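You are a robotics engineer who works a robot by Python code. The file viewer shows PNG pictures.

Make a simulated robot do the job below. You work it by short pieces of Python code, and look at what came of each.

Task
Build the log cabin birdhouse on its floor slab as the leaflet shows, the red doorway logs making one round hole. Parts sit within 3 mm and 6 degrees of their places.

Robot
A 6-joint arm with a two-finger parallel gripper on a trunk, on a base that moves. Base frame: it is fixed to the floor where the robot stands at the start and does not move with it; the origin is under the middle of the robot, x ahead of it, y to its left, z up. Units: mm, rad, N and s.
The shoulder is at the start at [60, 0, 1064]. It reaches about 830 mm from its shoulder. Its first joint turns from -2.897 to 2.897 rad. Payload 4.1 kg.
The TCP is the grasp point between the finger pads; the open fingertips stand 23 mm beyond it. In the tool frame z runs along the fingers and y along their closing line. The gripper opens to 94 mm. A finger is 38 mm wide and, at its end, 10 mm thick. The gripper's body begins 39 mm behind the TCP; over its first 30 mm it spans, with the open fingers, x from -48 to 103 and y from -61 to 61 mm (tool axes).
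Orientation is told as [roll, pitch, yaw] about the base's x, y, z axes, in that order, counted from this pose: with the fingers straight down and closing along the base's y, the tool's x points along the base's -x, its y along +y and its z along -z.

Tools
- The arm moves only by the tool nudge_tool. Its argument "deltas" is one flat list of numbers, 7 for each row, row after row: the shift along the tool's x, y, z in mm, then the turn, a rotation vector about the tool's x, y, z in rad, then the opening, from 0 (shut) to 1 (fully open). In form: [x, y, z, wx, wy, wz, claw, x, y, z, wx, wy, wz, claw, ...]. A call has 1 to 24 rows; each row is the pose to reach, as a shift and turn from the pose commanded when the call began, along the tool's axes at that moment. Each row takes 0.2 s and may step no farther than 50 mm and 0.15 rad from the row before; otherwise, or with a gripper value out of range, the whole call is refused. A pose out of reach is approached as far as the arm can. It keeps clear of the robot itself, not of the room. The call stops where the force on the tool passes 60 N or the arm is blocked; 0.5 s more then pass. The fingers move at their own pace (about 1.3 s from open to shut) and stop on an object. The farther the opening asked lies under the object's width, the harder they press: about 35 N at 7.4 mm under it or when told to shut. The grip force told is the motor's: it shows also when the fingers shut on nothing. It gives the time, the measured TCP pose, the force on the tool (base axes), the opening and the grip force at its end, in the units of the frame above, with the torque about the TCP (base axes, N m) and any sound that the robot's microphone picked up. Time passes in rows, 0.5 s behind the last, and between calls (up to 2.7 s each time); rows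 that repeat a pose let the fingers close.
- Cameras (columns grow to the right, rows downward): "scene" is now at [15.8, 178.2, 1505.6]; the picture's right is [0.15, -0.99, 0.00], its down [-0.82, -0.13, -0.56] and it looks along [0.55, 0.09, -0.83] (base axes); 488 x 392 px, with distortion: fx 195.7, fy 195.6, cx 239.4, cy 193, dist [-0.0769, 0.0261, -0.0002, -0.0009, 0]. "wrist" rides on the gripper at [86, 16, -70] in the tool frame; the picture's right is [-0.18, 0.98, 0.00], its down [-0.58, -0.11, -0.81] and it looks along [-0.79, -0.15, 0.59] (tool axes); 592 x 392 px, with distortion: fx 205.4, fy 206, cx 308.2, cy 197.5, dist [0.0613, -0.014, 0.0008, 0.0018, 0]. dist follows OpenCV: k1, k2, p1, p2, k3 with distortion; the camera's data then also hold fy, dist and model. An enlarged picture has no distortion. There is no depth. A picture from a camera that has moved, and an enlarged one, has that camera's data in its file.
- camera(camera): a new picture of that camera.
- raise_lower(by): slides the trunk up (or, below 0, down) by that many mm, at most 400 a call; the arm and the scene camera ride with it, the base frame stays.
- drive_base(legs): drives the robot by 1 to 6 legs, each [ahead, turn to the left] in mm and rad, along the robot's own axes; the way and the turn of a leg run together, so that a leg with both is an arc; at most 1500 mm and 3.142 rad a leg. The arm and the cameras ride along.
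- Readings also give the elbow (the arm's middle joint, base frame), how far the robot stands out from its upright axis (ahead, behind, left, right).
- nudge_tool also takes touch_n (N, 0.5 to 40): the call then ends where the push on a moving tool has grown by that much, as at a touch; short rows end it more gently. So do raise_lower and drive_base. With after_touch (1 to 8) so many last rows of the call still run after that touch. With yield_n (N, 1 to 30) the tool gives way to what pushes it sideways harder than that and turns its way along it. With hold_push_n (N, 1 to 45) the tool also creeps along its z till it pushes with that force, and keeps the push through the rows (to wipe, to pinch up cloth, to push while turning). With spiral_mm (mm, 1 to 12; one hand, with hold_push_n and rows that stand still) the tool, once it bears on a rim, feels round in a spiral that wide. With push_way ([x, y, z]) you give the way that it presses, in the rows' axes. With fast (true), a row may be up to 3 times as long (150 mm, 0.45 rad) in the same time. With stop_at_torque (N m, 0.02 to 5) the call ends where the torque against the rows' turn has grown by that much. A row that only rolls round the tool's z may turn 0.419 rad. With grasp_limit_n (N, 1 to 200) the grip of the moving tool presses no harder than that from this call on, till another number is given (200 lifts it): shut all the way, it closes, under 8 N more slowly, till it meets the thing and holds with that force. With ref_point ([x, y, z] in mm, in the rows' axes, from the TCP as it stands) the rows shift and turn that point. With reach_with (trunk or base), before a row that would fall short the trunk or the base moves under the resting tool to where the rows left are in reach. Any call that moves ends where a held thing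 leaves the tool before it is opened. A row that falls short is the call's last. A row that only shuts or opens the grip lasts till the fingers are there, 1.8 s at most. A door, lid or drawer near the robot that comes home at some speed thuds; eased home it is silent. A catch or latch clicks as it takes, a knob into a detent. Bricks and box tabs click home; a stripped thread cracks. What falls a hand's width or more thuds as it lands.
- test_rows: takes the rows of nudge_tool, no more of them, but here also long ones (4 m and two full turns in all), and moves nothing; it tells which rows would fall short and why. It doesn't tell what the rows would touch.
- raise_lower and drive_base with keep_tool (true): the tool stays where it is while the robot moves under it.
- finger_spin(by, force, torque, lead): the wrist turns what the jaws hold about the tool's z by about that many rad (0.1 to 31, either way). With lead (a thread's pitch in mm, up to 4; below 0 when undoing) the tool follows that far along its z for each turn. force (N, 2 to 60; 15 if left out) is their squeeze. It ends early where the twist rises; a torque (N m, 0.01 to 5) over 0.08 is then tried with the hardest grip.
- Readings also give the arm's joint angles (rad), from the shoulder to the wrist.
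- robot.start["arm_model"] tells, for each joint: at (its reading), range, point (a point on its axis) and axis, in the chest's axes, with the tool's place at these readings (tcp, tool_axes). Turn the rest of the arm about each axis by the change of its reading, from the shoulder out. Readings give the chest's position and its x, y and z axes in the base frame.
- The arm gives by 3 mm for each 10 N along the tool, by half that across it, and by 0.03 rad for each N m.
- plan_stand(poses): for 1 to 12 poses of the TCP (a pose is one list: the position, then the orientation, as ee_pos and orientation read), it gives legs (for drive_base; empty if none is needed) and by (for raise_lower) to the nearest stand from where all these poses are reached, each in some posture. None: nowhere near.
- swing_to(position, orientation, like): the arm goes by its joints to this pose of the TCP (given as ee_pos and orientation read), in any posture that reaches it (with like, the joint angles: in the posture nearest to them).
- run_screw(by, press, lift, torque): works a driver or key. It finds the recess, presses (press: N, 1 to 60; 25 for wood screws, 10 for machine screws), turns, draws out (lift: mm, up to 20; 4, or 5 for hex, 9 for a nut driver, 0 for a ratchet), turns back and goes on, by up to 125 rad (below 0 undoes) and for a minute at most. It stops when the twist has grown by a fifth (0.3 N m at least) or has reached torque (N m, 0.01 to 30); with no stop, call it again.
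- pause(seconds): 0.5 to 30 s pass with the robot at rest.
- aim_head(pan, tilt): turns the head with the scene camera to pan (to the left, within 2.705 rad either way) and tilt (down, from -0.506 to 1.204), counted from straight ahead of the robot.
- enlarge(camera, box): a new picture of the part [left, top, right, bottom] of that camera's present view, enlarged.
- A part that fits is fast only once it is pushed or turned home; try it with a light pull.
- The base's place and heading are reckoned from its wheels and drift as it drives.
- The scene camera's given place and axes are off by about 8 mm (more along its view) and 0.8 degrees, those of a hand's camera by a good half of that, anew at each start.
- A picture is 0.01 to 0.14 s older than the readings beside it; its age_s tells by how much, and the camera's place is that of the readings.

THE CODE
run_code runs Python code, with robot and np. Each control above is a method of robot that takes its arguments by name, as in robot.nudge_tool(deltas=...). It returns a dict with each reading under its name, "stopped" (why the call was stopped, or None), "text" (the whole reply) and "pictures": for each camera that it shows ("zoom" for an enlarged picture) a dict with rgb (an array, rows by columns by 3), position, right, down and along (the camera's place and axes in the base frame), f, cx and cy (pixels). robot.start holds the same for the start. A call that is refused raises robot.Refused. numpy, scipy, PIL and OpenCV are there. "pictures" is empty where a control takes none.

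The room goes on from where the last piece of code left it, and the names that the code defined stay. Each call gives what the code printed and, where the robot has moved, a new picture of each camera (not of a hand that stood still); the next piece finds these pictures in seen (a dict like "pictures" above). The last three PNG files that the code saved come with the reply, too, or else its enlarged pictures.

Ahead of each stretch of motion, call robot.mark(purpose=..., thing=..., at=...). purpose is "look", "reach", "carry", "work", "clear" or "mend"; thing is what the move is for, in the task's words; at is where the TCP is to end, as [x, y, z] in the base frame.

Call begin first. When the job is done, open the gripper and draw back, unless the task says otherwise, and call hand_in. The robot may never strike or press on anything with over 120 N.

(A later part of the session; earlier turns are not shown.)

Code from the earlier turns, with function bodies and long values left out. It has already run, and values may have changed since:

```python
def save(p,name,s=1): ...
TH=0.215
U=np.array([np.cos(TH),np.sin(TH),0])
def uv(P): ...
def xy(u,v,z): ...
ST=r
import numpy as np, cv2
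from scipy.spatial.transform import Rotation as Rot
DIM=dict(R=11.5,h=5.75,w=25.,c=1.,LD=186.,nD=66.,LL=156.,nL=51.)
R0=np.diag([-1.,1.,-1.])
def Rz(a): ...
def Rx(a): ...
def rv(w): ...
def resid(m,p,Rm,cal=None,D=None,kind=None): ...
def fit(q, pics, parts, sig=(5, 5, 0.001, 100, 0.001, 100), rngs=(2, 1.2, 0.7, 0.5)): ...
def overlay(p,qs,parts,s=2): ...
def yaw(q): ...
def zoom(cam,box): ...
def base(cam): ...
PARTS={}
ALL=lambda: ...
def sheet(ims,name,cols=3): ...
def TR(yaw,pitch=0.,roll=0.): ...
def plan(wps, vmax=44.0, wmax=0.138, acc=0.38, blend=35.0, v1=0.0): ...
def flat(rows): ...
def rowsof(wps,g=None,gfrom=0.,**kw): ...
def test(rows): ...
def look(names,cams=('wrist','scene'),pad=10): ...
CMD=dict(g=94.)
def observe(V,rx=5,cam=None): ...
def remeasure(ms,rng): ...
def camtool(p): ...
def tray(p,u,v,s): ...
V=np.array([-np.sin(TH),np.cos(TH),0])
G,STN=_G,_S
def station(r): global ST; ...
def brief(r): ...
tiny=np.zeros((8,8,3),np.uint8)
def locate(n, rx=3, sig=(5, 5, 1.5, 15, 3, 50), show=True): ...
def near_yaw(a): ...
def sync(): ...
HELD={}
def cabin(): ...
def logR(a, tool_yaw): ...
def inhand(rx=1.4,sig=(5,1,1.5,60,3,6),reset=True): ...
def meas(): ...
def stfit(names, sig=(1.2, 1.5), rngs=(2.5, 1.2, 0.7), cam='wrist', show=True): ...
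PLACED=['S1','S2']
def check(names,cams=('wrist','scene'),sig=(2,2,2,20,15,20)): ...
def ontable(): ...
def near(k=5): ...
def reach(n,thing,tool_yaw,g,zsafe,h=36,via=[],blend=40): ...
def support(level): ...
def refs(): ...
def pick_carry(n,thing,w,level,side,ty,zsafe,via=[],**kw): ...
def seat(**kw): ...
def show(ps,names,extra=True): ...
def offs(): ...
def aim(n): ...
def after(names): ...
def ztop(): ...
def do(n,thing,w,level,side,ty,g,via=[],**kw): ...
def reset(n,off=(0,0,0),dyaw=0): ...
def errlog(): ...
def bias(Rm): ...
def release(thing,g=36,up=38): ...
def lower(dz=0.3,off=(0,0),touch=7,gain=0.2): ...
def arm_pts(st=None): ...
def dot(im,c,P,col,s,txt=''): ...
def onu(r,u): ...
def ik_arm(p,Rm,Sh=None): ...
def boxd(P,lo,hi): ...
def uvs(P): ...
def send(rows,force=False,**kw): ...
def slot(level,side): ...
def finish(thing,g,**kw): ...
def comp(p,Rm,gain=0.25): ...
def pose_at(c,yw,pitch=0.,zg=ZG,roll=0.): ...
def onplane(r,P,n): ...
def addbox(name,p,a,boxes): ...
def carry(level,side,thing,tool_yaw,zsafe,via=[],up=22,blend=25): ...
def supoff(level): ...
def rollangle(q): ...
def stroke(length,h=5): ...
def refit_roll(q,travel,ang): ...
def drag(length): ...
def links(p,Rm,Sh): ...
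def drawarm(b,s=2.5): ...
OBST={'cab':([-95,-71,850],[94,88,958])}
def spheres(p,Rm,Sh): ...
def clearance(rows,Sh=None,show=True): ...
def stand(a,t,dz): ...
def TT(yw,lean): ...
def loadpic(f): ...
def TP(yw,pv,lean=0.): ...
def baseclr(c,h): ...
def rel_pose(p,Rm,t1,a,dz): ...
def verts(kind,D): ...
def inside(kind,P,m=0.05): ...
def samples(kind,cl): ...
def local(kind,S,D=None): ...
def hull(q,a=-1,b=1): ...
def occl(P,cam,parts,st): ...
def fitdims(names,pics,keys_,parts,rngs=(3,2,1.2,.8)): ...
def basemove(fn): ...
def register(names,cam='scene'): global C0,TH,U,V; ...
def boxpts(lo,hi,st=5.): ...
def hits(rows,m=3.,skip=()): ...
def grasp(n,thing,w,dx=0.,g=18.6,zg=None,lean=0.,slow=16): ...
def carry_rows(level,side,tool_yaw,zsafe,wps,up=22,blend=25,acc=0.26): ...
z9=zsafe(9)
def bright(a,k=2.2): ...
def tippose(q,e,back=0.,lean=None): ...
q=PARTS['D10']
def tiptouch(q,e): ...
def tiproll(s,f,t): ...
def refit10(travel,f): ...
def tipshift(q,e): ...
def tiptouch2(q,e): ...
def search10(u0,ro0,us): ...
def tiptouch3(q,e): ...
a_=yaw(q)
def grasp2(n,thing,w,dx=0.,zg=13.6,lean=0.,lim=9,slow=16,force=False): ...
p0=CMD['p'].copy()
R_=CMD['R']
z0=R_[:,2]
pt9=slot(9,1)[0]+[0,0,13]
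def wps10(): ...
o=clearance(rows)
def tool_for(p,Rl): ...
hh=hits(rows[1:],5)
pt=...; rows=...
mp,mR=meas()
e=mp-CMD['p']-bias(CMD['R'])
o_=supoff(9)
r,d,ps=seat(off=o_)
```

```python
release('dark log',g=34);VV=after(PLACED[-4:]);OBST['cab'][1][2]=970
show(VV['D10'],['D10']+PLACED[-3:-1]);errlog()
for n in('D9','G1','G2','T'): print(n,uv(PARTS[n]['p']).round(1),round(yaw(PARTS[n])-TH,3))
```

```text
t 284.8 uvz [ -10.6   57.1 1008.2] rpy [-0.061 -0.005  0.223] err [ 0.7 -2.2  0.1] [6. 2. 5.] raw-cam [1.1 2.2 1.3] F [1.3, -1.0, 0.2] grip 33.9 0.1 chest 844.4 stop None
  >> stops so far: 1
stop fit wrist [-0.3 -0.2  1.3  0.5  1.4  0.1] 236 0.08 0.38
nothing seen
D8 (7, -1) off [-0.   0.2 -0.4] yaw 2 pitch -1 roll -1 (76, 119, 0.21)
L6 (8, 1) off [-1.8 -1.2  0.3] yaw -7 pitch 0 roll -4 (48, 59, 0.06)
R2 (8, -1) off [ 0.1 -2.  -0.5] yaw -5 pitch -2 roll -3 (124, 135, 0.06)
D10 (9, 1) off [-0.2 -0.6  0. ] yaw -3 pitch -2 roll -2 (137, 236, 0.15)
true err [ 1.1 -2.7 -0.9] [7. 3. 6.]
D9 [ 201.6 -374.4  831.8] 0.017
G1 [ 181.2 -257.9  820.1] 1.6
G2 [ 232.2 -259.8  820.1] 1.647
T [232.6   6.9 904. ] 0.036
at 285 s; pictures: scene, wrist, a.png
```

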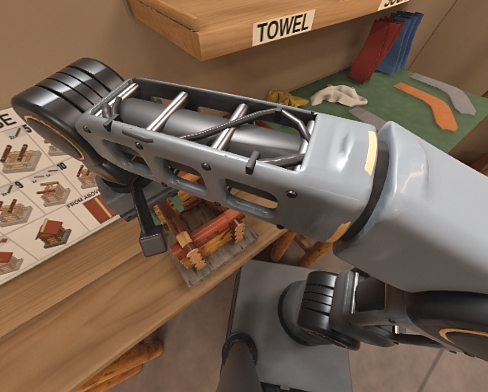

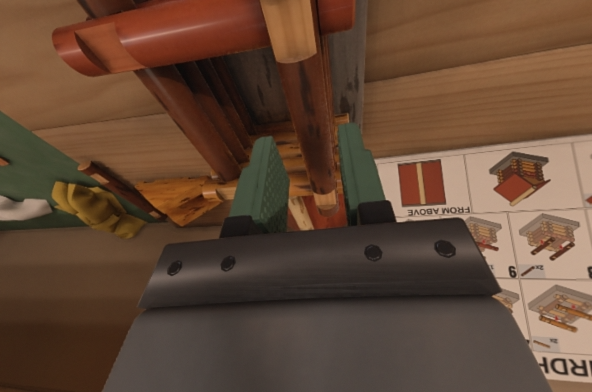

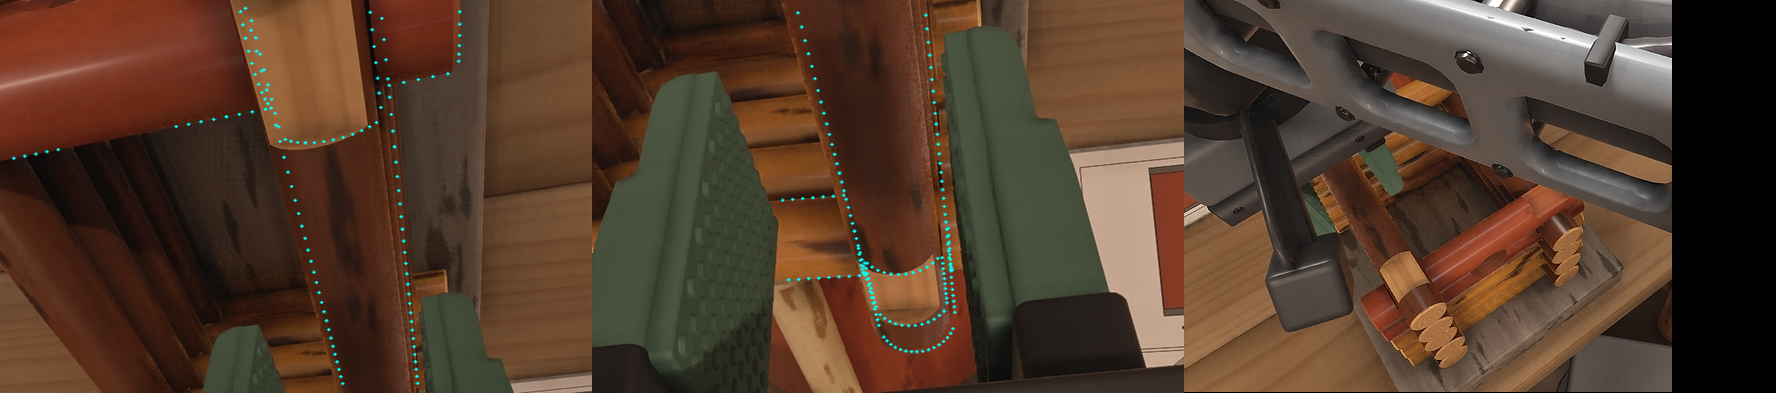

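```python
def toslot(n):
    qq=PARTS[n];p,a=slot(*qq['slot']);a+=np.pi*np.round((yaw(qq)-a)/np.pi);fl=qq['R'][2,2]<0
    qq['p']=p.copy();qq['R']=Rz(a)@(Rx(np.pi) if fl else np.eye(3))
for n in('D8','L6','R2','D10'): toslot(n)
STN.pop(('wrist',ST['time_s']),None)
stfit(['D10','R2','L6','D8','D7','R1','L5','G1','G2','D9'],sig=(2.5,2),rngs=(4,2.5,1.5,.8,.6));errlog()
VV=check(['D7','D8','L6','R2','D10'],cams=('wrist',))
show(VV['D10'],['D10']+PLACED[-3:-1])
```

```text
stop fit wrist [ 3.1  0.9  0.3  2.8 -1.4 -0.4] 940 0.17 0.39
true err [1.3 0.5 0.2] [5. 5. 4.]
D7 (7, 1) off [ 0.1  0.3 -0.4] yaw -2 pitch 3 roll 2 (18, 18, 0.02)
D8 (7, -1) off [ 0.4  0.6 -0. ] yaw -2 pitch 1 roll 0 (112, 114, 0.06)
L6 (8, 1) off [-0.4  0.   0.1] yaw -4 pitch -2 roll -2 (39, 39, 0.1)
R2 (8, -1) off [0.2 0.1 0.1] yaw -7 pitch 0 roll -4 (136, 136, 0.05)
D10 (9, 1) off [ 0.9 -0.1  0.3] yaw 1 pitch -5 roll 7 (220, 226, 0.09)
at 285 s; pictures: a.png
```

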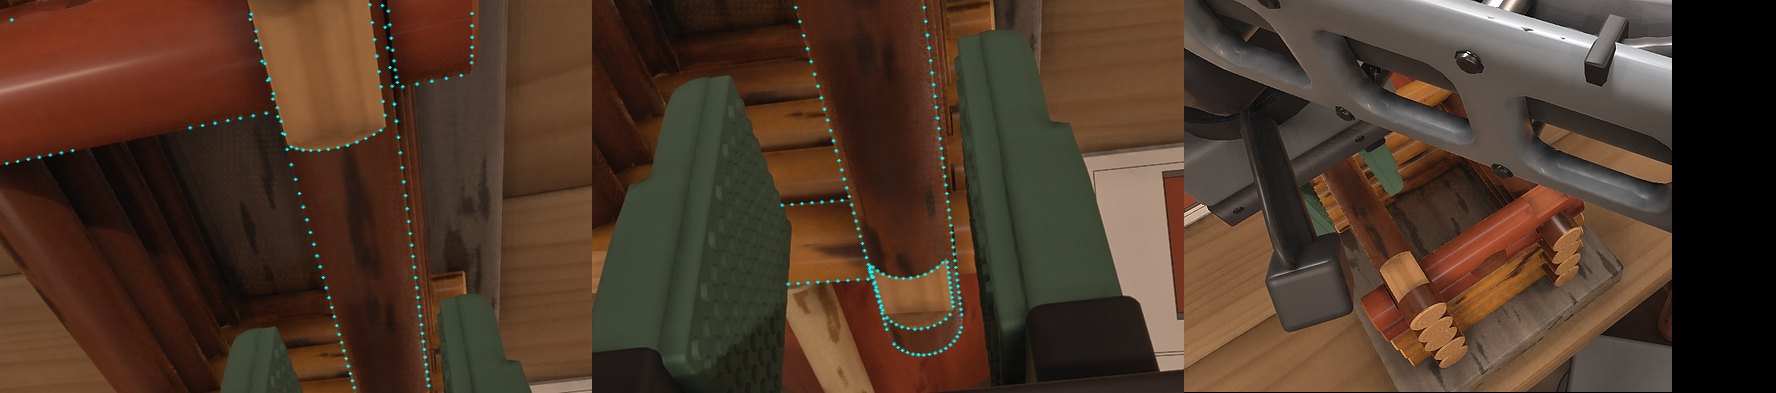

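```python
q=PARTS['D9'];a_=yaw(q);a_+=np.pi*np.round((TH-a_)/np.pi);Rg=TR(a_)
DX9=-10
pg=q['p']+[0,0,13.3]+DX9*np.array([np.cos(a_),np.sin(a_),0]);hov=pg+[0,0,32]
rows=rowsof([(xy(-20,-110,1008),TR(TH),50),(xy(20,-300,915),TR(a_),60),(xy(130,-368,893),TR(a_),30),(hov+[0,0,12]-6*U,Rg,8),(hov-bias(Rg),Rg)],g=33,acc=.33)
print(len(rows));o=clearance(rows);print(o.round(0).T);print(hits(rows,8));print(test(rows[:24]))
print(np.array([uv(r_[0]) for r_ in rows]).round(0).T)
b=base('scene');save(zoom('scene',[200,40,380,190]),'a.png',1)
```

```text
16
clear shelf 26 wall/leaflet 127 bracket 37 cabin 86  reach 438..603
[[115.  93.  63.  43.  42.  37.  29.  26.  30.  34.  39.  35.  34.  35.  42.  48.]
 [330. 331. 333. 335. 336. 331. 324. 316. 308. 292. 264. 229. 193. 156. 132. 127.]
 [319. 295. 259. 219. 182. 147. 117.  92.  76.  59.  46.  39.  39.  37.  40.  47.]
 [126. 126. 126. 126. 126. 126. 126. 126. 126. 126. 125. 122. 108.  95.  88.  86.]
 [484. 475. 463. 453. 447. 441. 438. 438. 442. 457. 483. 516. 551. 583. 602. 603.]]
[]
every row is in reach
None
[[ -11.  -13.  -15.  -17.  -18.  -13.   -6.    2.   10.   26.   54.   89.  125.  162.  186.  191.]
 [  48.   24.  -15.  -57. -100. -140. -178. -216. -253. -289. -319. -342. -363. -372. -374. -374.]
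 [1008. 1008. 1008. 1008. 1004.  993.  975.  956.  938.  921.  909.  901.  895.  891.  887.  877.]]
at 285 s; pictures: scene, wrist, a.png
```

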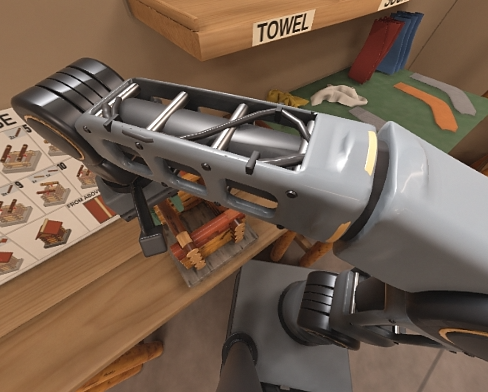

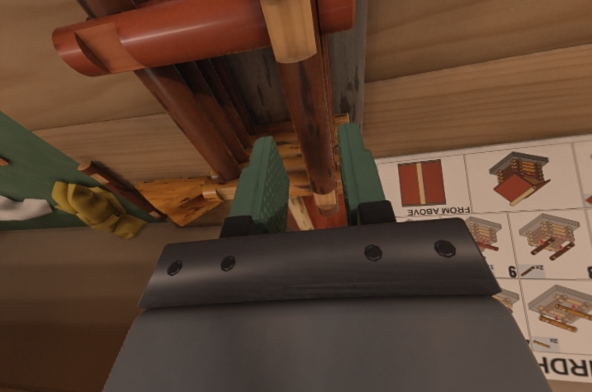

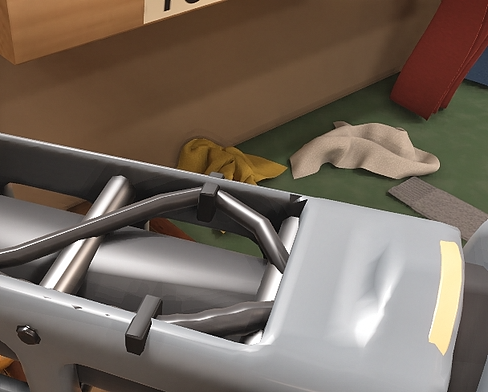

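```python
robot.mark(purpose='reach',thing='dark log',at=[float(x) for x in pg]);r=send(rows)
stfit(['G1','G2','D9'],sig=(2.5,2),rngs=(4,2.5,1.5,.8,.6));errlog()
w,ms=locate('D9',2,sig=(5,5,1.5,60,3,50))
VV=look(['D9'],cams=('wrist',))['D9'];sheet([overlay(dict(p,rgb=bright(p['rgb'],1.4)),[w],ALL(),1) for p in VV[:3]],'a.png',2)
```

```text
t 288.4 uvz [ 193.8 -375.8  873. ] rpy [0.007 0.002 0.221] err [ 2.7 -1.2 -4.1] [7. 4. 0.] raw-cam [-0.1  1.5  2.3] F [-1.0, -0.6, -0.2] grip 33.9 0.0 chest 844.4 stop None
  >> stops so far: 1
stop fit wrist [ 1.1  0.1 -1.3 -0.6  1.6 -0.5] 610 0.11 0.21
true err [ 1.7 -0.2 -3.1] [7. 3. 2.]
D9 seen at [ 201.6 -374.4  831.8] shift [0.  0.1 0. ] dyaw -1 roll 36 (226, 228, 0.07)
at 288 s; pictures: scene, wrist, a.png
```

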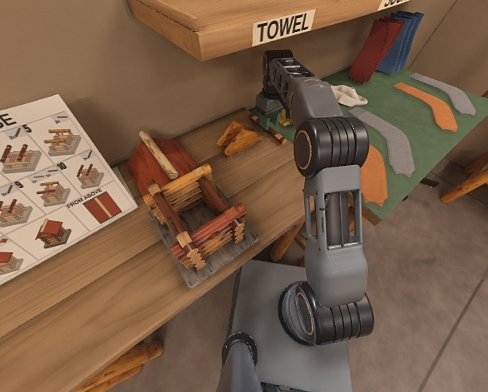

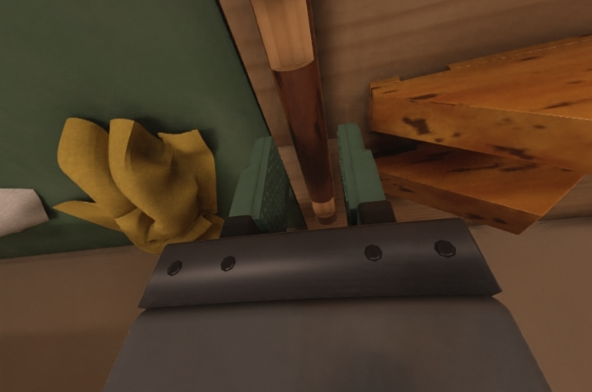

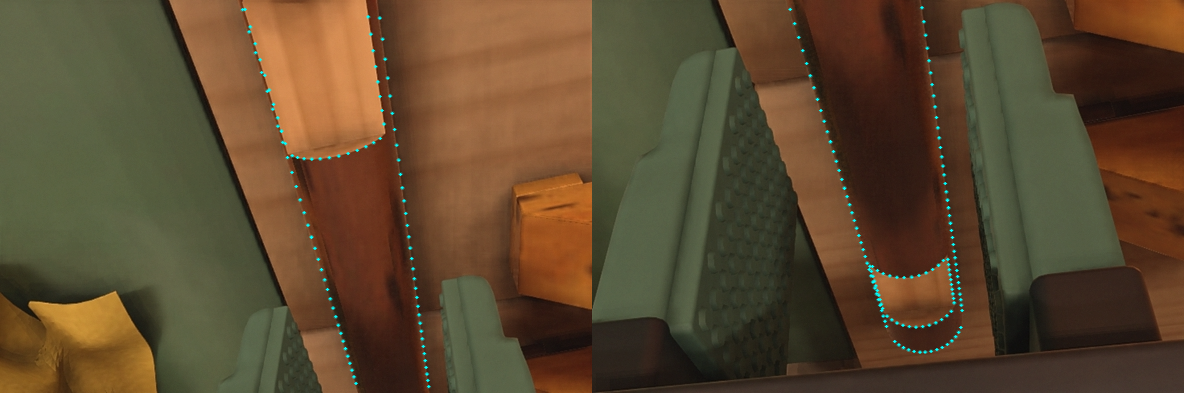

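```python
mp,mR=meas();e=mp-CMD['p']-bias(CMD['R']);CMD['p']=CMD['p']+e*[.3,.3,.6]
r=grasp2('D9','dark log',w,dx=DX9,zg=13.3,lean=0.)
stfit(['G1','G2'],sig=(2,2));ps=inhand();print(uv(q['p']).round(1),r['grip_width'],r['grip_force'],r['contact_force']);errlog()
sheet([overlay(dict(p,rgb=bright(p['rgb'],1.4)),[q],ALL(),1) for p in ps[:3]],'a.png',2)
z9=1006
def wps9(): 
    s=CMD['p'].copy();s[2]=884;return [(s,CMD['R'],18),(xy(95,-362,893),TR(TH),35),(xy(0,-285,925),TR(TH),50),(xy(-14,-150,z9),TR(TH),45)]
rows,pt=carry_rows(9,-1,TH,z9,wps9(),acc=.28);print(len(rows));o=clearance(rows);print(hits(rows[2:],6));print(np.array([uv(r_[0]) for r_ in rows]).round(0).T)
```

```text
t 290.8 uvz [ 193.6 -375.9  844.3] rpy [0.01  0.001 0.221] err [ 2.5 -1.5 -0.8] [10.  3.  1.] raw-cam [-0.8 -0.4  1.2] F [0.4, 0.2, 0.1] grip 22.5 9.0 chest 844.4 stop None
  >> mean force: [0.23, -0.07, 0.19]
  >> stops so far: 1
stop fit wrist [ 1.8 -1.2 -1.2 -0.6  1.5 -1.8] 307 0.08 0.22
in hand [-9.35 -0.   12.2 ] [-19.  -0.   0.] (115, 124, 0.05)
[ 201.7 -373.5  831.9] 22.5 9.0 [0.4, 0.2, 0.1]
true err [ 0.9  0.2 -1. ] [10.  3.  4.]
15
clear shelf 31 wall/leaflet 127 bracket 39 cabin 86  reach 437..601
[]
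[[ 191.  189.  158.  115.   76.   44.   14.   -2.   -7.  -11.  -13.  -12.  -11.  -10.  -10.]
 [-374. -374. -370. -364. -346. -320. -291. -256. -219. -182. -141.  -99.  -64.  -43.  -41.]
 [ 855.  877.  887.  891.  899.  910.  923.  943.  965.  987. 1002. 1006. 1006. 1002.  992.]]
at 291 s; pictures: scene, wrist, a.png
```

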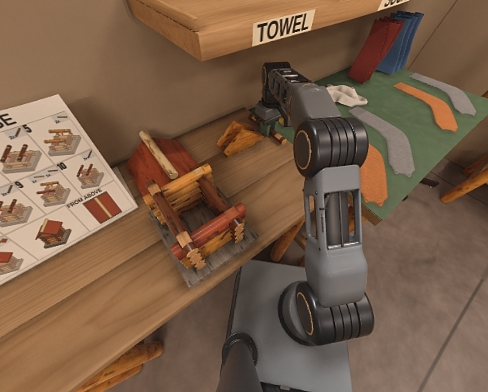

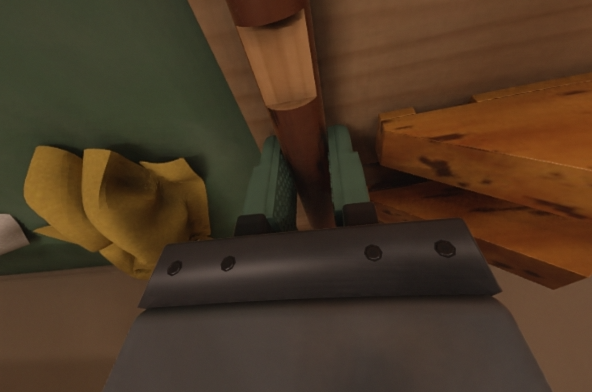

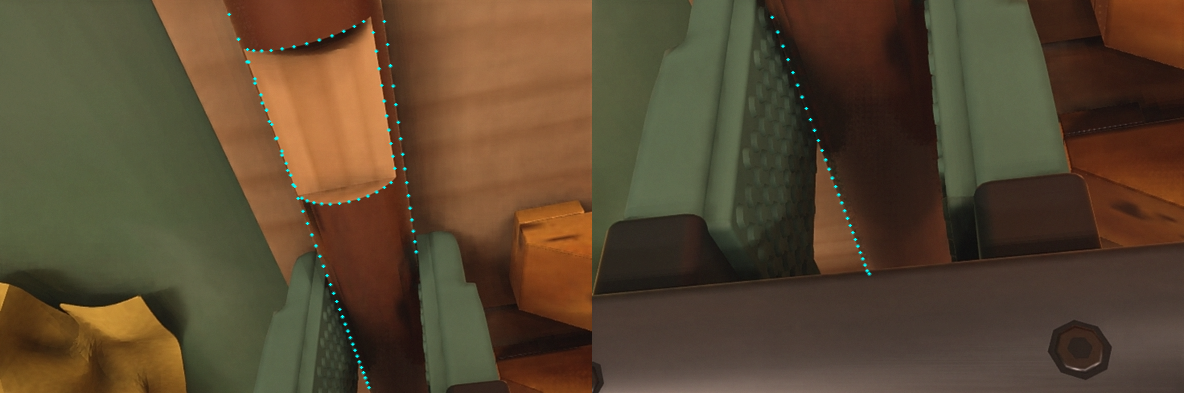

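```python
def softcarry(mk):
    p0=CMD['p'].copy();pre=[(p0+[0,0,b],CMD['R'],CMD['g']) for b in(1,3.2,7.5)]
    CMD['p']=pre[-1][0];rows,pt=mk();CMD['p']=p0;return pre+rows,pt
rows,pt=softcarry(lambda:carry_rows(9,-1,TH,z9,wps9(),acc=.26));hh=hits(rows[5:],6);print(len(rows),hh)
if not hh:
    robot.mark(purpose='carry',thing='dark log',at=[float(x) for x in pt]);r=send(rows);sync()
    stfit(refs(),sig=(2.5,2),rngs=(4,2.5,1.5,.8,.6));ps=inhand();offs();show(ps,['D9']+PLACED[-3:])
```

```text
18 []
t 294.9 uvz [ -9.8 -44.7 994.9] rpy [0.008 0.002 0.22 ] err [ 0.5 -3.3  3.1] [ 8.  4. -0.] raw-cam [ 0.2  1.  -0.9] F [-0.5, -0.3, -0.7] grip 22.5 9.2 chest 844.4 stop None
  >> stops so far: 1
stop fit wrist [ 3.4 -0.6  0.7  1.3 -2.   1. ] 291 0.1 0.23
in hand [-9.37 -0.03 12.12] [-15.   0.  -0.] (115, 123, 0.06)
log - place: u,v,z [ 0.28  0.32 24.17] yaw -2.4 pitch -3.9 roll 24 | true err [ 0.5 -0.2  2.1] [ 7.  5. -3.]
at 295 s; pictures: scene, wrist, a.png
```

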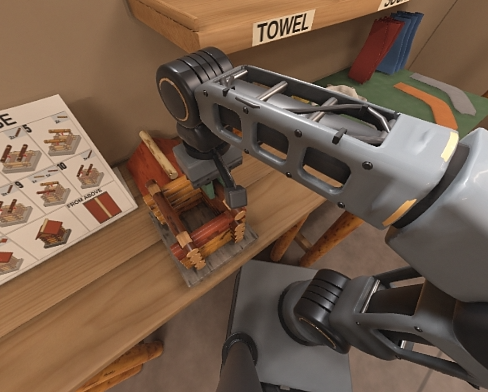

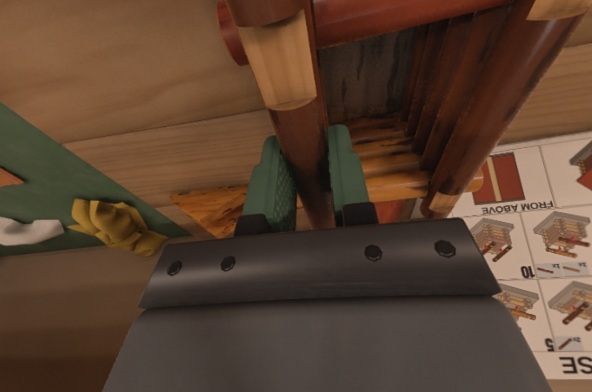

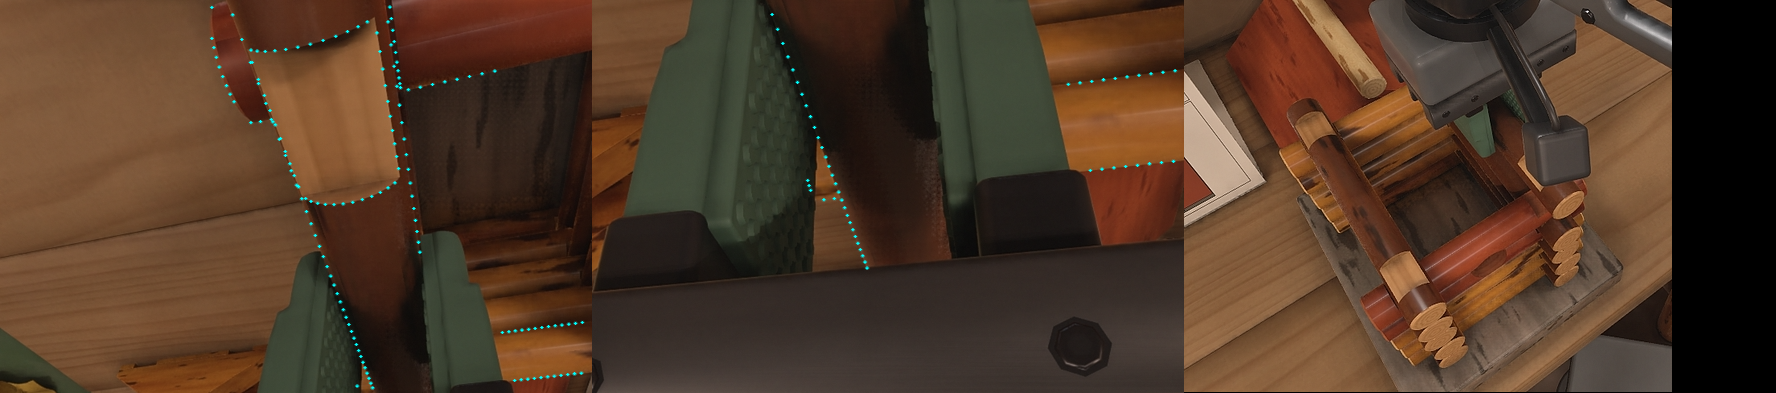

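```python
mp,mR=meas();e=mp-CMD['p']-bias(CMD['R']);CMD['p']=CMD['p']+e*[0,0,.35]
SF=dict(sig=(2.5,2),rngs=(4,2.5,1.5,.8,.6))
r=lower(off=supoff(9));stfit(refs(),**SF);ps=inhand(0);d,da=offs();print(r['contact_force'],r['stopped'])
if abs(d[2])<2 and np.abs(d[:2]).max()<1.5 and abs(q['R'][2,0])<0.02 and np.abs(r['contact_force']).max()<12:
    release('dark log',g=34)
    stfit(['D9','D10','R2','L6','D8','D7','R1','L5','G1','G2'],**SF);errlog()
    VV=check(['D7','L6','R2','D10','D9'],cams=('wrist',));ps=VV['D9']
show(ps,['D9']+PLACED[-4:-1])
```

```text
t 296.6 uvz [ -8.7 -43.6 971.5] rpy [0.01  0.002 0.218] err [ 1.4 -2.   1.5] [10.  5. -2.] raw-cam [-1.1 -1.1 -0.8] F [0.5, -0.8, 0.0] grip 22.5 9.4 chest 844.4 stop None
  >> stops so far: 1
stop fit wrist [ 1.8 -0.7 -0.7 -0.4 -0.9 -0.9] 269 0.15 0.34
in hand [-9.37  0.17 12.15] [-12.   1.  -3.] (119, 123, 0.09)
log - place: u,v,z [0.1  0.41 1.62] yaw 1.1 pitch -2.8 roll 21 | true err [ 0.3 -0.4  1.4] [ 9.  5. -2.]
[0.5, -0.8, 0.0] None
t 298.4 uvz [  -9.1  -44.6 1008.8] rpy [ 0.005 -0.006  0.22 ] err [ 1.2 -3.1  0.8] [ 7. -3. -0.] raw-cam [-1.6  1.1  0.9] F [-0.4, 1.2, 0.3] grip 33.7 0.1 chest 844.4 stop None
  >> stops so far: 1
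stop fit wrist [ 3.1 -0.7 -1.   1.4 -3.8 -0.3] 795 0.14 0.33
true err [-0.2 -0.4  0.7] [ 5. -2. -3.]
D7 (7, 1) off [ 0.2  0.4 -0.3] yaw -7 pitch 2 roll 2 (47, 51, 0.03)
L6 (8, 1) off [-0.8 -0.3  0.4] yaw -6 pitch 0 roll -2 (72, 77, 0.06)
R2 (8, -1) off [0.2 0.1 0.2] yaw -8 pitch 0 roll -4 (37, 39, 0.04)
D10 (9, 1) off [ 0.8 -0.2  0.3] yaw 5 pitch -6 roll -1 (171, 174, 0.06)
D9 (9, -1) off [0.2 0.4 0.1] yaw -2 pitch -2 roll -5 (213, 229, 0.09)
at 298 s; pictures: scene, wrist, a.png
```

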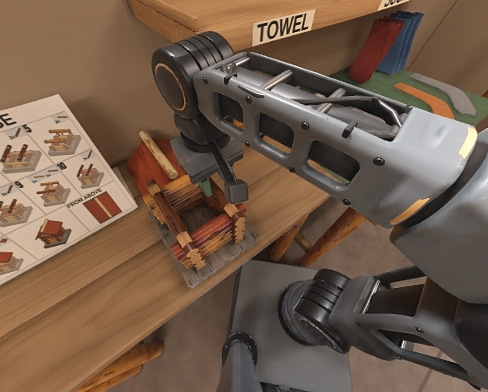

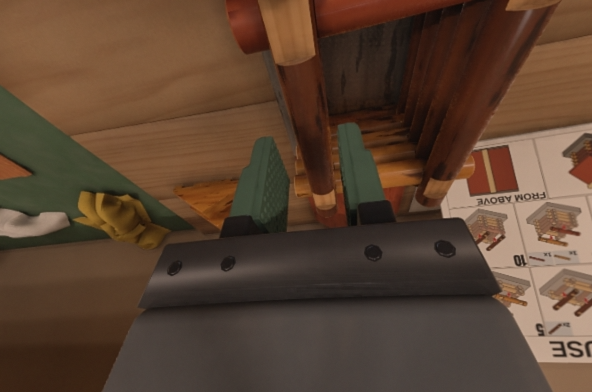

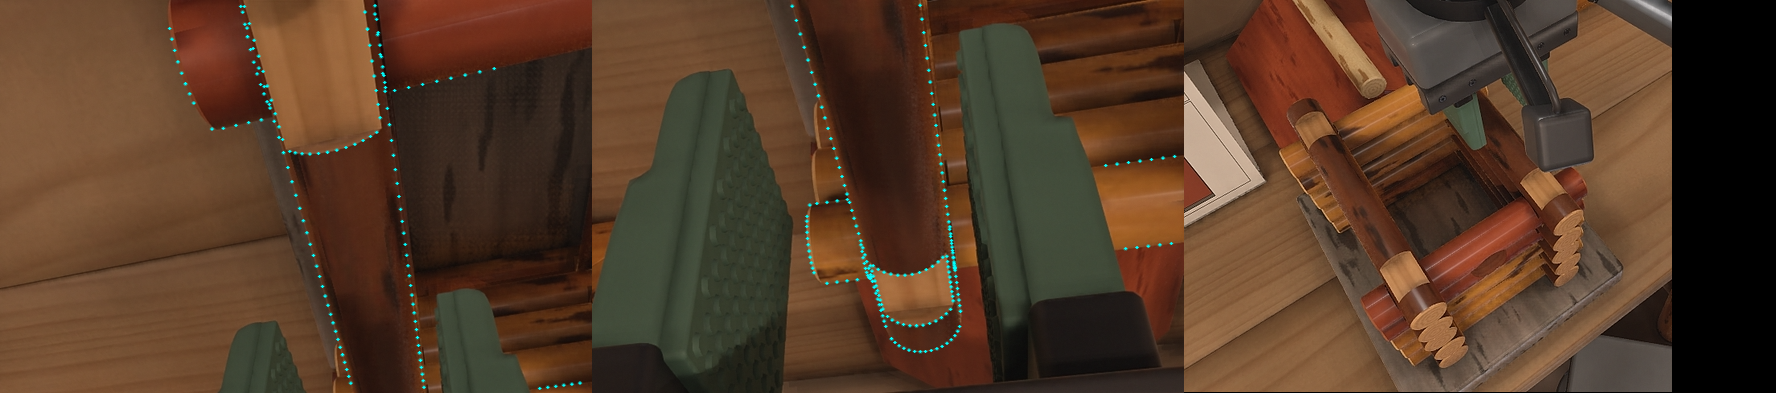

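```python
_slot0=slot
def slot(level,side):
    if level<10: return _slot0(level,side)
    if level==10:
        p,a=_slot0(10,side);p=p.copy();p[2]=_slot0(9,1)[0][2]+0.1;return p,a
    c,a=cabin();p=c.copy();p[2]=ZROOF;return p,a
ZROOF=1043.5
print(uv(slot(10,1)[0]),uv(slot(10,-1)[0]),slot(10,1)[1]-TH,DIM)
q=PARTS['G1'];a_=yaw(q);a_+=np.pi*np.round((TH+np.pi/2-a_)/np.pi);Rg=TR(a_);ax=np.array([np.cos(a_),np.sin(a_),0])
pg=q['p']+[0,0,49];hov=q['p']+57*ax+[0,0,78]
rows=rowsof([(xy(-18,-135,1004),TR(TH+.25),45),(xy(15,-205,925),TR(TH+1.0),50),(xy(110,-203,900),Rg,30),(hov-bias(Rg),Rg)],g=36,acc=.33)
print(len(rows));o=clearance(rows);print(o.round(0).T[0]);print(hits(rows,7));print(test(rows[:24]))
print(np.array([uv(r_[0]) for r_ in rows]).round(0).T)
clearance([(pg,Rg,36)]);print(hits([(hov,Rg,36),(pg,Rg,36)],3))
z=zoom('scene',[0,140,140,260]);save(z,'a.png',2)
```

```text
[ 64.116   9.301 957.657] [-65.874   7.242 957.657] 1.586637356351195 {'R': 11.658573872385507, 'h': 5.826404372216259, 'w': 24.43231587272787, 'c': 1.1924329419397828, 'LD': 185.90947708987872, 'nD': 65.00314972036166, 'LL': 155.9926733002901, 'nL': 50.021490835814625, 'gt': 22.29252139127623, 'gh': 68.37435862359023, 'gs': 13.363457578152202, 'gd': 5.812692321188, 'rl': 200.01287937691737, 'rs': 93.97718687676964, 'ra': 17.538845100793882, 'rt': 7.942706489797916, 'rp': 209.59273977658887, 'rr': 11.943429880957636, 'rk': 0.7063331145434366, 're': 0.15628635496516266}
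16
clear shelf 20 wall/leaflet 135 bracket 67 cabin 83  reach 430..548
[37. 36. 40. 36. 31. 28. 27. 28. 29. 31. 33. 31. 29. 23. 20. 20.]
[]
every row is in reach
None
[[ -11.  -13.  -15.  -12.   -8.   -2.    5.   14.   26.   43.   62.   84.  106.  141.  167.  179.]
 [ -53.  -78. -118. -142. -156. -169. -181. -191. -198. -203. -204. -204. -203. -202. -201. -200.]
 [1007. 1006. 1001.  991.  979.  965.  951.  939.  929.  919.  913.  907.  902.  899.  898.  898.]]
clear shelf 38 wall/leaflet 133 bracket 63 cabin 81  reach 551..551
[]
at 298 s; pictures: scene, wrist, a.png
```

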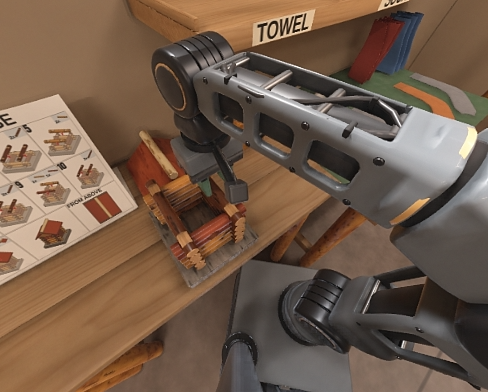

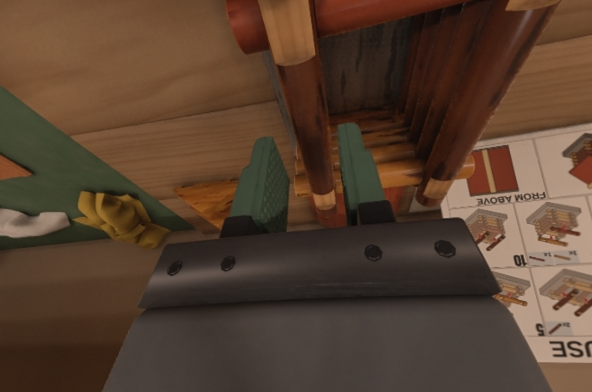

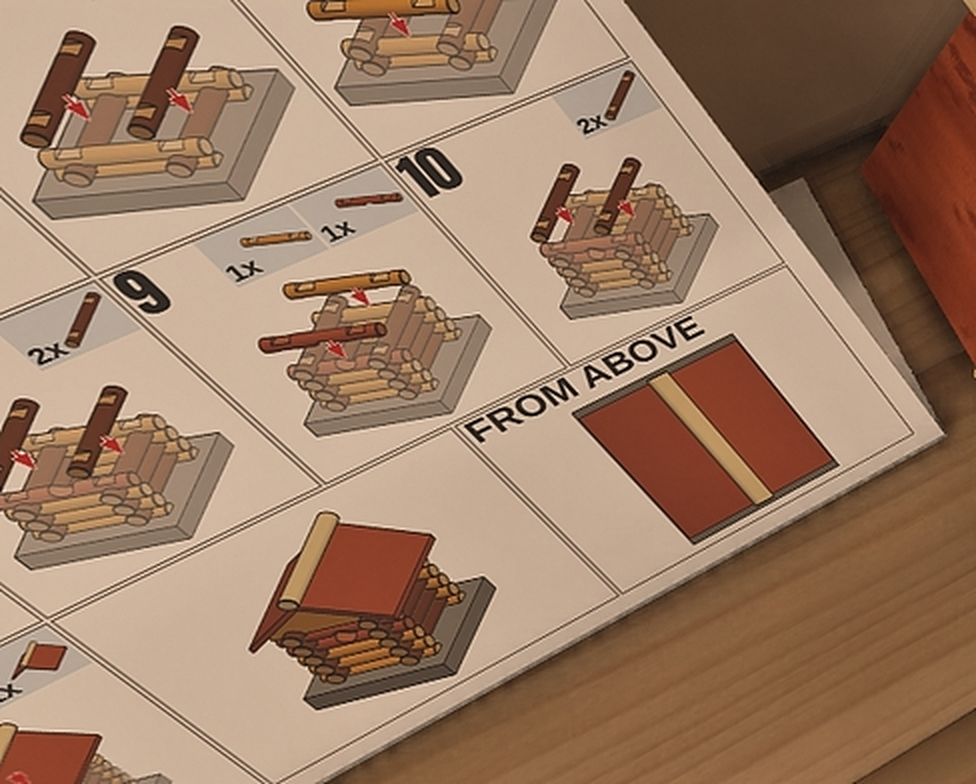

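```python
robot.mark(purpose='reach',thing='gable',at=[float(x) for x in pg]);r=send(rows)
stfit(['G1','G2','T'],**SF);errlog()
w,ms=locate('G1',0,sig=(5,5,1.,5,3,50))
VV=look(['G1'],cams=('wrist',))['G1'];sheet([overlay(dict(p,rgb=bright(p['rgb'],1.3)),[w,PARTS['G2']],ALL(),1) for p in VV[:3]],'a.png',2)
```

```text
clear shelf 20 wall/leaflet 135 bracket 67 cabin 83  reach 430..548
t 302.2 uvz [ 180.7 -200.1  898.6] rpy [-0.002 -0.006  1.806] err [1.9 0.8 0.5] [ 7. -1.  3.] raw-cam [-0.5 -0.  -0.8] F [-0.3, 0.4, 0.6] grip 41.1 0.2 chest 844.4 stop None
  >> stops so far: 1
stop fit wrist [ 2.3  0.3  0.5 -0.2  0.6  0.1] 500 0.15 0.34
true err [-0.2  1.3  0.4] [ 7. -0.  3.]
G1 seen at [ 180.8 -260.4  824.5] shift [-0.3 -2.5  4.3] dyaw -4 roll -20 (230, 230, 0.1)
at 302 s; pictures: scene, wrist, a.png
```

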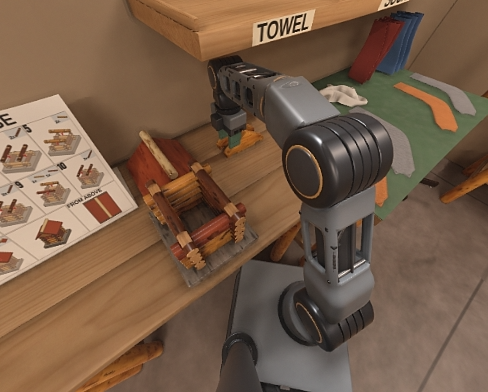

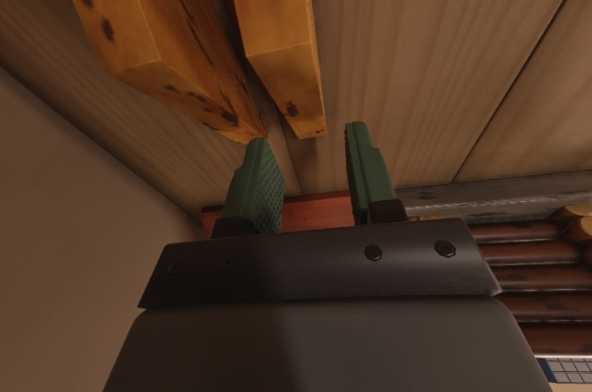

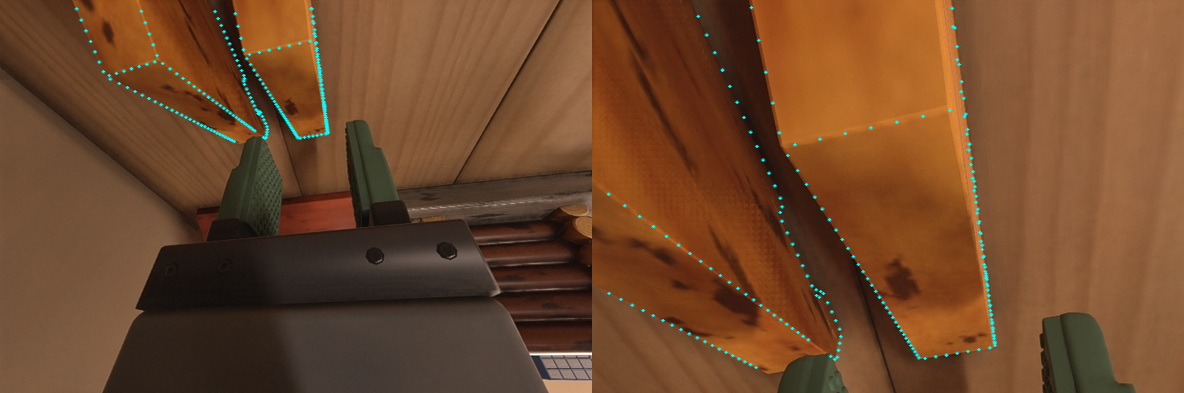

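```python
VV=look(['G1','G2'],cams=('wrist',))
gt0=DIM['gt']
for gt in(22.3,22.8,23.3,23.8):
    DIM['gt']=gt
    try: samples.cache_clear()
    except Exception: pass
    out=[]
    for n in('G1','G2'):
        w=dict(PARTS[n]);ms=fit(w,VV[n],ALL(),sig=(5,5,.05,1,1,50));e=np.concatenate([resid(m,w['p'],w['R']) for m in ms])
        out.append((uv(w['p']).round(2),round(yaw(w)-TH,4),w['fit'],np.sqrt(np.mean(np.minimum(e*e,.25))).round(3)))
    print(gt,out)
DIM['gt']=gt0
z1=zoom('wrist',[230,0,350,80]);z2=zoom('wrist',[260,70,360,150]);z3=zoom('wrist',[70,10,200,100]);sheet([bright(z['rgb'],1.3) for z in(z1,z2,z3)],'a.png',3)
```

```text
22.3 [(array([ 181.06, -257.88,  820.11]), 1.5989, (230, 233, 0.11), 0.162), (array([ 232.29, -259.99,  820.06]), 1.6417, (212, 217, 0.15), 0.244)]
22.8 [(array([ 181.08, -258.01,  820.06]), 1.5971, (220, 232, 0.11), 0.188), (array([ 232.11, -260.25,  820.04]), 1.636, (200, 219, 0.13), 0.247)]
23.3 [(array([ 180.07, -257.98,  820.11]), 1.5804, (199, 231, 0.16), 0.246), (array([ 232.24, -260.84,  820.08]), 1.6346, (167, 220, 0.13), 0.234)]
23.8 [(array([ 180.18, -258.05,  820.1 ]), 1.5789, (188, 231, 0.14), 0.233), (array([ 232.31, -261.31,  820.09]), 1.6305, (150, 220, 0.12), 0.225)]
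at 302 s; pictures: a.png
```

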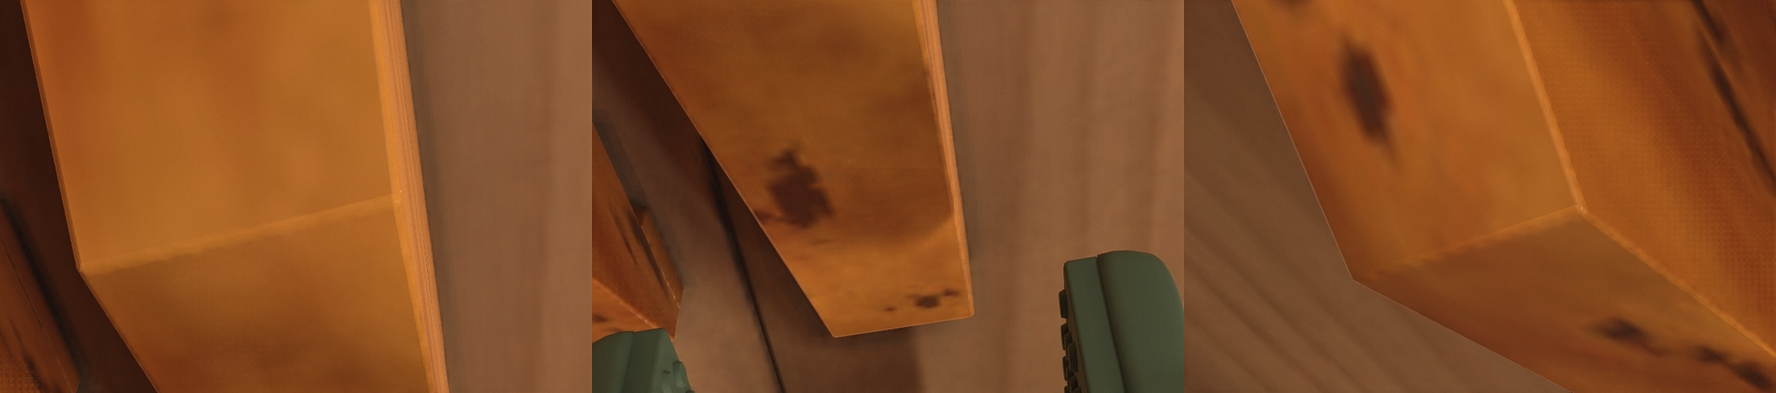

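```python
def ggrasp(n,w,zg=49,lim=14):
    a=near_yaw(yaw(w));Rg=TR(a);p=w['p']+[0,0,zg]
    pc,Rc=comp(p,Rg);CMD['g']=32
    rows=[(CMD['p'].copy()+.02*(pc-CMD['p']),CMD['R'],32)]+rowsof([(pc,Rc)],vmax=16,acc=0.4)
    print(hits(rows,1.5))
    rows+=[(pc,Rc,32),(pc,Rc,0)]
    robot.mark(purpose='reach',thing='gable',at=[float(x) for x in p]);r=send(rows,grasp_limit_n=lim)
    HELD.update(n=n,flip=False,p=Rg.T@(w['p']-p),R=Rg.T@Rz(yaw(w)));sync();return r
w=dict(PARTS['G1']);fit(w,VV['G1'],ALL(),sig=(5,5,.05,1,1,50))
w2=dict(PARTS['G2']);fit(w2,VV['G2'],ALL(),sig=(5,5,.05,1,1,50))
mp,mR=meas();e=mp-CMD['p']-bias(CMD['R']);print(np.round([e@U,e@V,e[2]],1));CMD['p']=CMD['p']+e*[.3,.3,0]
r=ggrasp('G1',w);q=PARTS['G1']
stfit(['G2','T'],**SF);ps=inhand(0,sig=(2,.5,1.5,8,12,5));print(uv(q['p']).round(1),r['grip_width'],r['grip_force'],r['contact_force']);errlog()
sheet([overlay(dict(p,rgb=bright(p['rgb'],1.4)),[q],ALL(),1) for p in ps[:3]],'a.png',2)
```

```text
[-1.1  1.8  0.4]
[]
clear shelf 20 wall/leaflet 134 bracket 63 cabin 81  reach 547..550
t 305.0 uvz [ 183.6 -260.9  867.5] rpy [ 0.001 -0.008  1.807] err [ 4.1 -2.7 -1.6] [9. 3. 4.] raw-cam [-1.5  0.4  1.7] F [-0.9, 0.7, 0.2] grip 22.4 13.4 chest 844.4 stop None
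  >> mean force: [0.08, -0.23, 0.09]
  >> stops so far: 1
stop fit wrist [ 2.8  1.5  1.1 -0.2  0.7  0.5] 116 0.08 0.39
in hand [ 1.74  0.03 46.43] [8. 7. 4.] (96, 98, 0.04)
[ 180.9 -260.   821.6] 22.4 13.4 [-0.9, 0.7, 0.2]
true err [ 0.8 -1.3 -1. ] [9. 3. 4.]
at 305 s; pictures: scene, wrist, a.png
```

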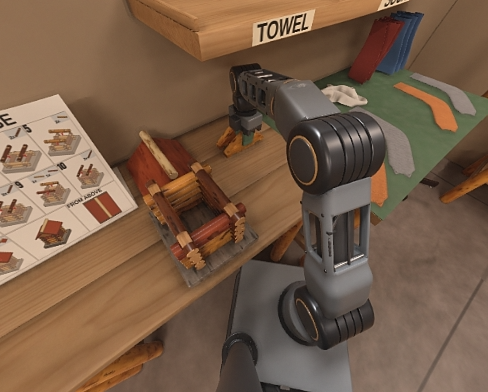

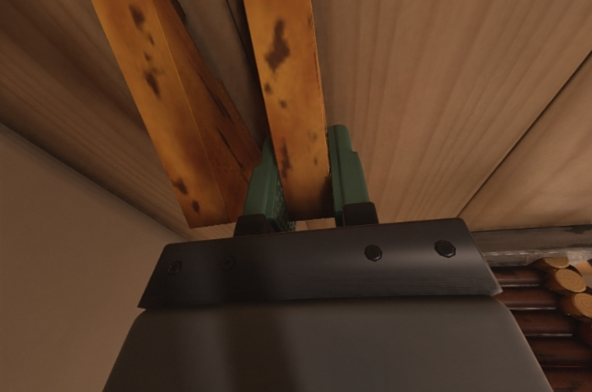

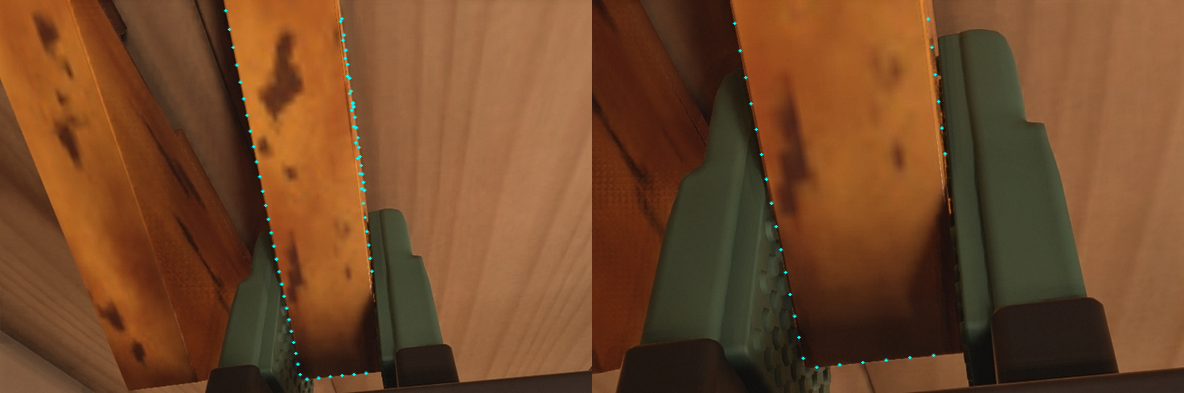

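```python
def ghand(n,w0):
    q=PARTS[n];q['p']=w0['p'].copy();q['R']=w0['R'].copy();ps=look([n],cams=('wrist',))[n]
    fit(q,ps,ALL(),sig=(2,2,.05,4,4,15));mp,mR=meas();HELD['p']=mR.T@(q['p']-mp);HELD['R']=mR.T@q['R']
    E=HELD['R']@R0
    if E[0,0]<0: E=E@Rz(np.pi)
    print('world',uv(q['p']).round(1),'in hand',HELD['p'].round(2),(1000*Rot.from_matrix(E).as_rotvec()).round(0),q['fit']);return ps
ps=ghand('G1',w)
TY=TH+np.pi/2
def wpsG(side):
    s=CMD['p'].copy();s[2]=886;R_=TR(TY+.016)
    L=[(s,CMD['R'],10),(xy(35,-262,896),R_,45),(xy(-28,-235,965),R_,40),(xy(-32,-165,1037),R_,40)]
    if side>0: L+=[(xy(-15,-15,1038),R_,45)]
    return L
rows,pt=softcarry(lambda:carry_rows(10,1,TY,1036,wpsG(1),up=19,acc=.26));print(len(rows),uv(pt).round(1))
o=clearance(rows);print(o.round(0).T[0]);print(hits(rows[5:],6));print(test(rows[:24]))
print(np.array([uv(r_[0]) for r_ in rows]).round(0).T);save(tiny,'t.png')
```

```text
world [ 180.9 -258.1  820.1] in hand [-0.12  0.03 47.93] [-4. 16.  1.] (93, 97, 0.11)
20 [  64.2    8.4 1005.6]
clear shelf 29 wall/leaflet 134 bracket 51 cabin 82  reach 429..554
[37. 36. 34. 30. 29. 33. 42. 49. 42. 41. 48. 52. 52. 48. 44. 46. 43. 39. 36. 44.]
[]
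every row is in reach
None
[[ 180.  180.  180.  178.  159.  129.   90.   49.   14.  -12.  -28.  -31.  -30.  -26.  -22.  -13.   15.   43.   61.   63.]
 [-257. -257. -257. -257. -258. -259. -260. -260. -253. -240. -219. -190. -155. -115.  -73.  -33.   -6.    3.    8.    9.]
 [ 870.  872.  877.  885.  887.  890.  892.  899.  920.  949.  981. 1011. 1032. 1037. 1038. 1038. 1037. 1036. 1033. 1025.]]
at 305 s; pictures: scene, wrist, t.png
```

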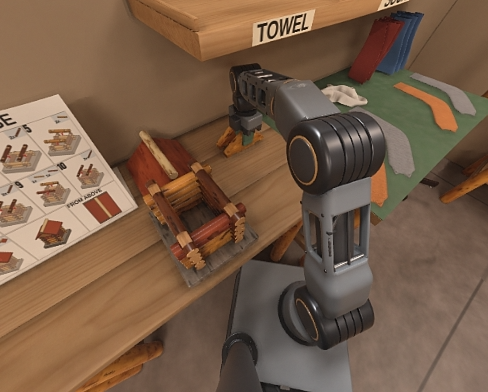

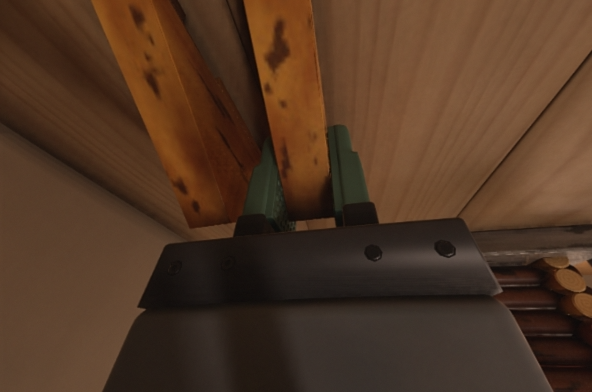

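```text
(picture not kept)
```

```python
mp,mR=meas();HELD['R']=mR.T@Rz(yaw(q));HELD['p']=np.array([-0.6,0,48.0]);sync()
REF=zoom('wrist',[240,0,360,225])
rows,pt=softcarry(lambda:carry_rows(10,1,TY,1036,wpsG(1),up=19,acc=.25))
robot.mark(purpose='carry',thing='gable',at=[float(x) for x in pt]);r=send(rows);sync()
NOW=zoom('wrist',[240,0,360,225])
stfit(['D9','D10','L6','R2','D8','T'],**SF);offs()
stfit(['D9','D10','L6','R2','R1','L5','L4','L3','D7','T'],cam='scene',**SF)
VS=look(['G1'],cams=('scene',))['G1'];w=dict(q);fit(w,VS,ALL(),sig=(3,.3,2,1,20,3));print('scene says',(uv(w['p'])-uv(q['p'])).round(2),w['R'][2,0],q['R'][2,0],w['fit'])
sheet([REF['rgb'],NOW['rgb']]+[overlay(p,[w,PARTS['D9'],PARTS['D10']],ALL(),1) for p in VS[:1]],'a.png',3)
```

```text
t 309.5 uvz [  65.2    5.2 1026.7] rpy [-0.001 -0.009  1.791] err [ 2.7 -3.3  2. ] [ 5. -0. -1.] raw-cam [-0.2  0.5  0.7] F [-0.3, -0.3, -0.4] grip 22.4 13.6 chest 844.4 stop None
  >> stops so far: 1
stop fit wrist [ 2.5  1.   1.8 -0.3 -2.   2.2] 607 0.11 0.31
log - place: u,v,z [-0.81 -0.58 20.81] yaw -3.8 pitch 0.5 roll -2 | true err [ 0.1 -1.3  1.8] [ 5.  1. -4.]
stop fit scene [-1.3 -0.5  2.1 -1.1  0.3  1.3] 679 0.14 0.36
scene says [ 0.2  -0.63  0.66] -0.002142329546281161 0.000489432650251822 (75, 77, 0.03)
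at 309 s; pictures: scene, wrist, a.png
```

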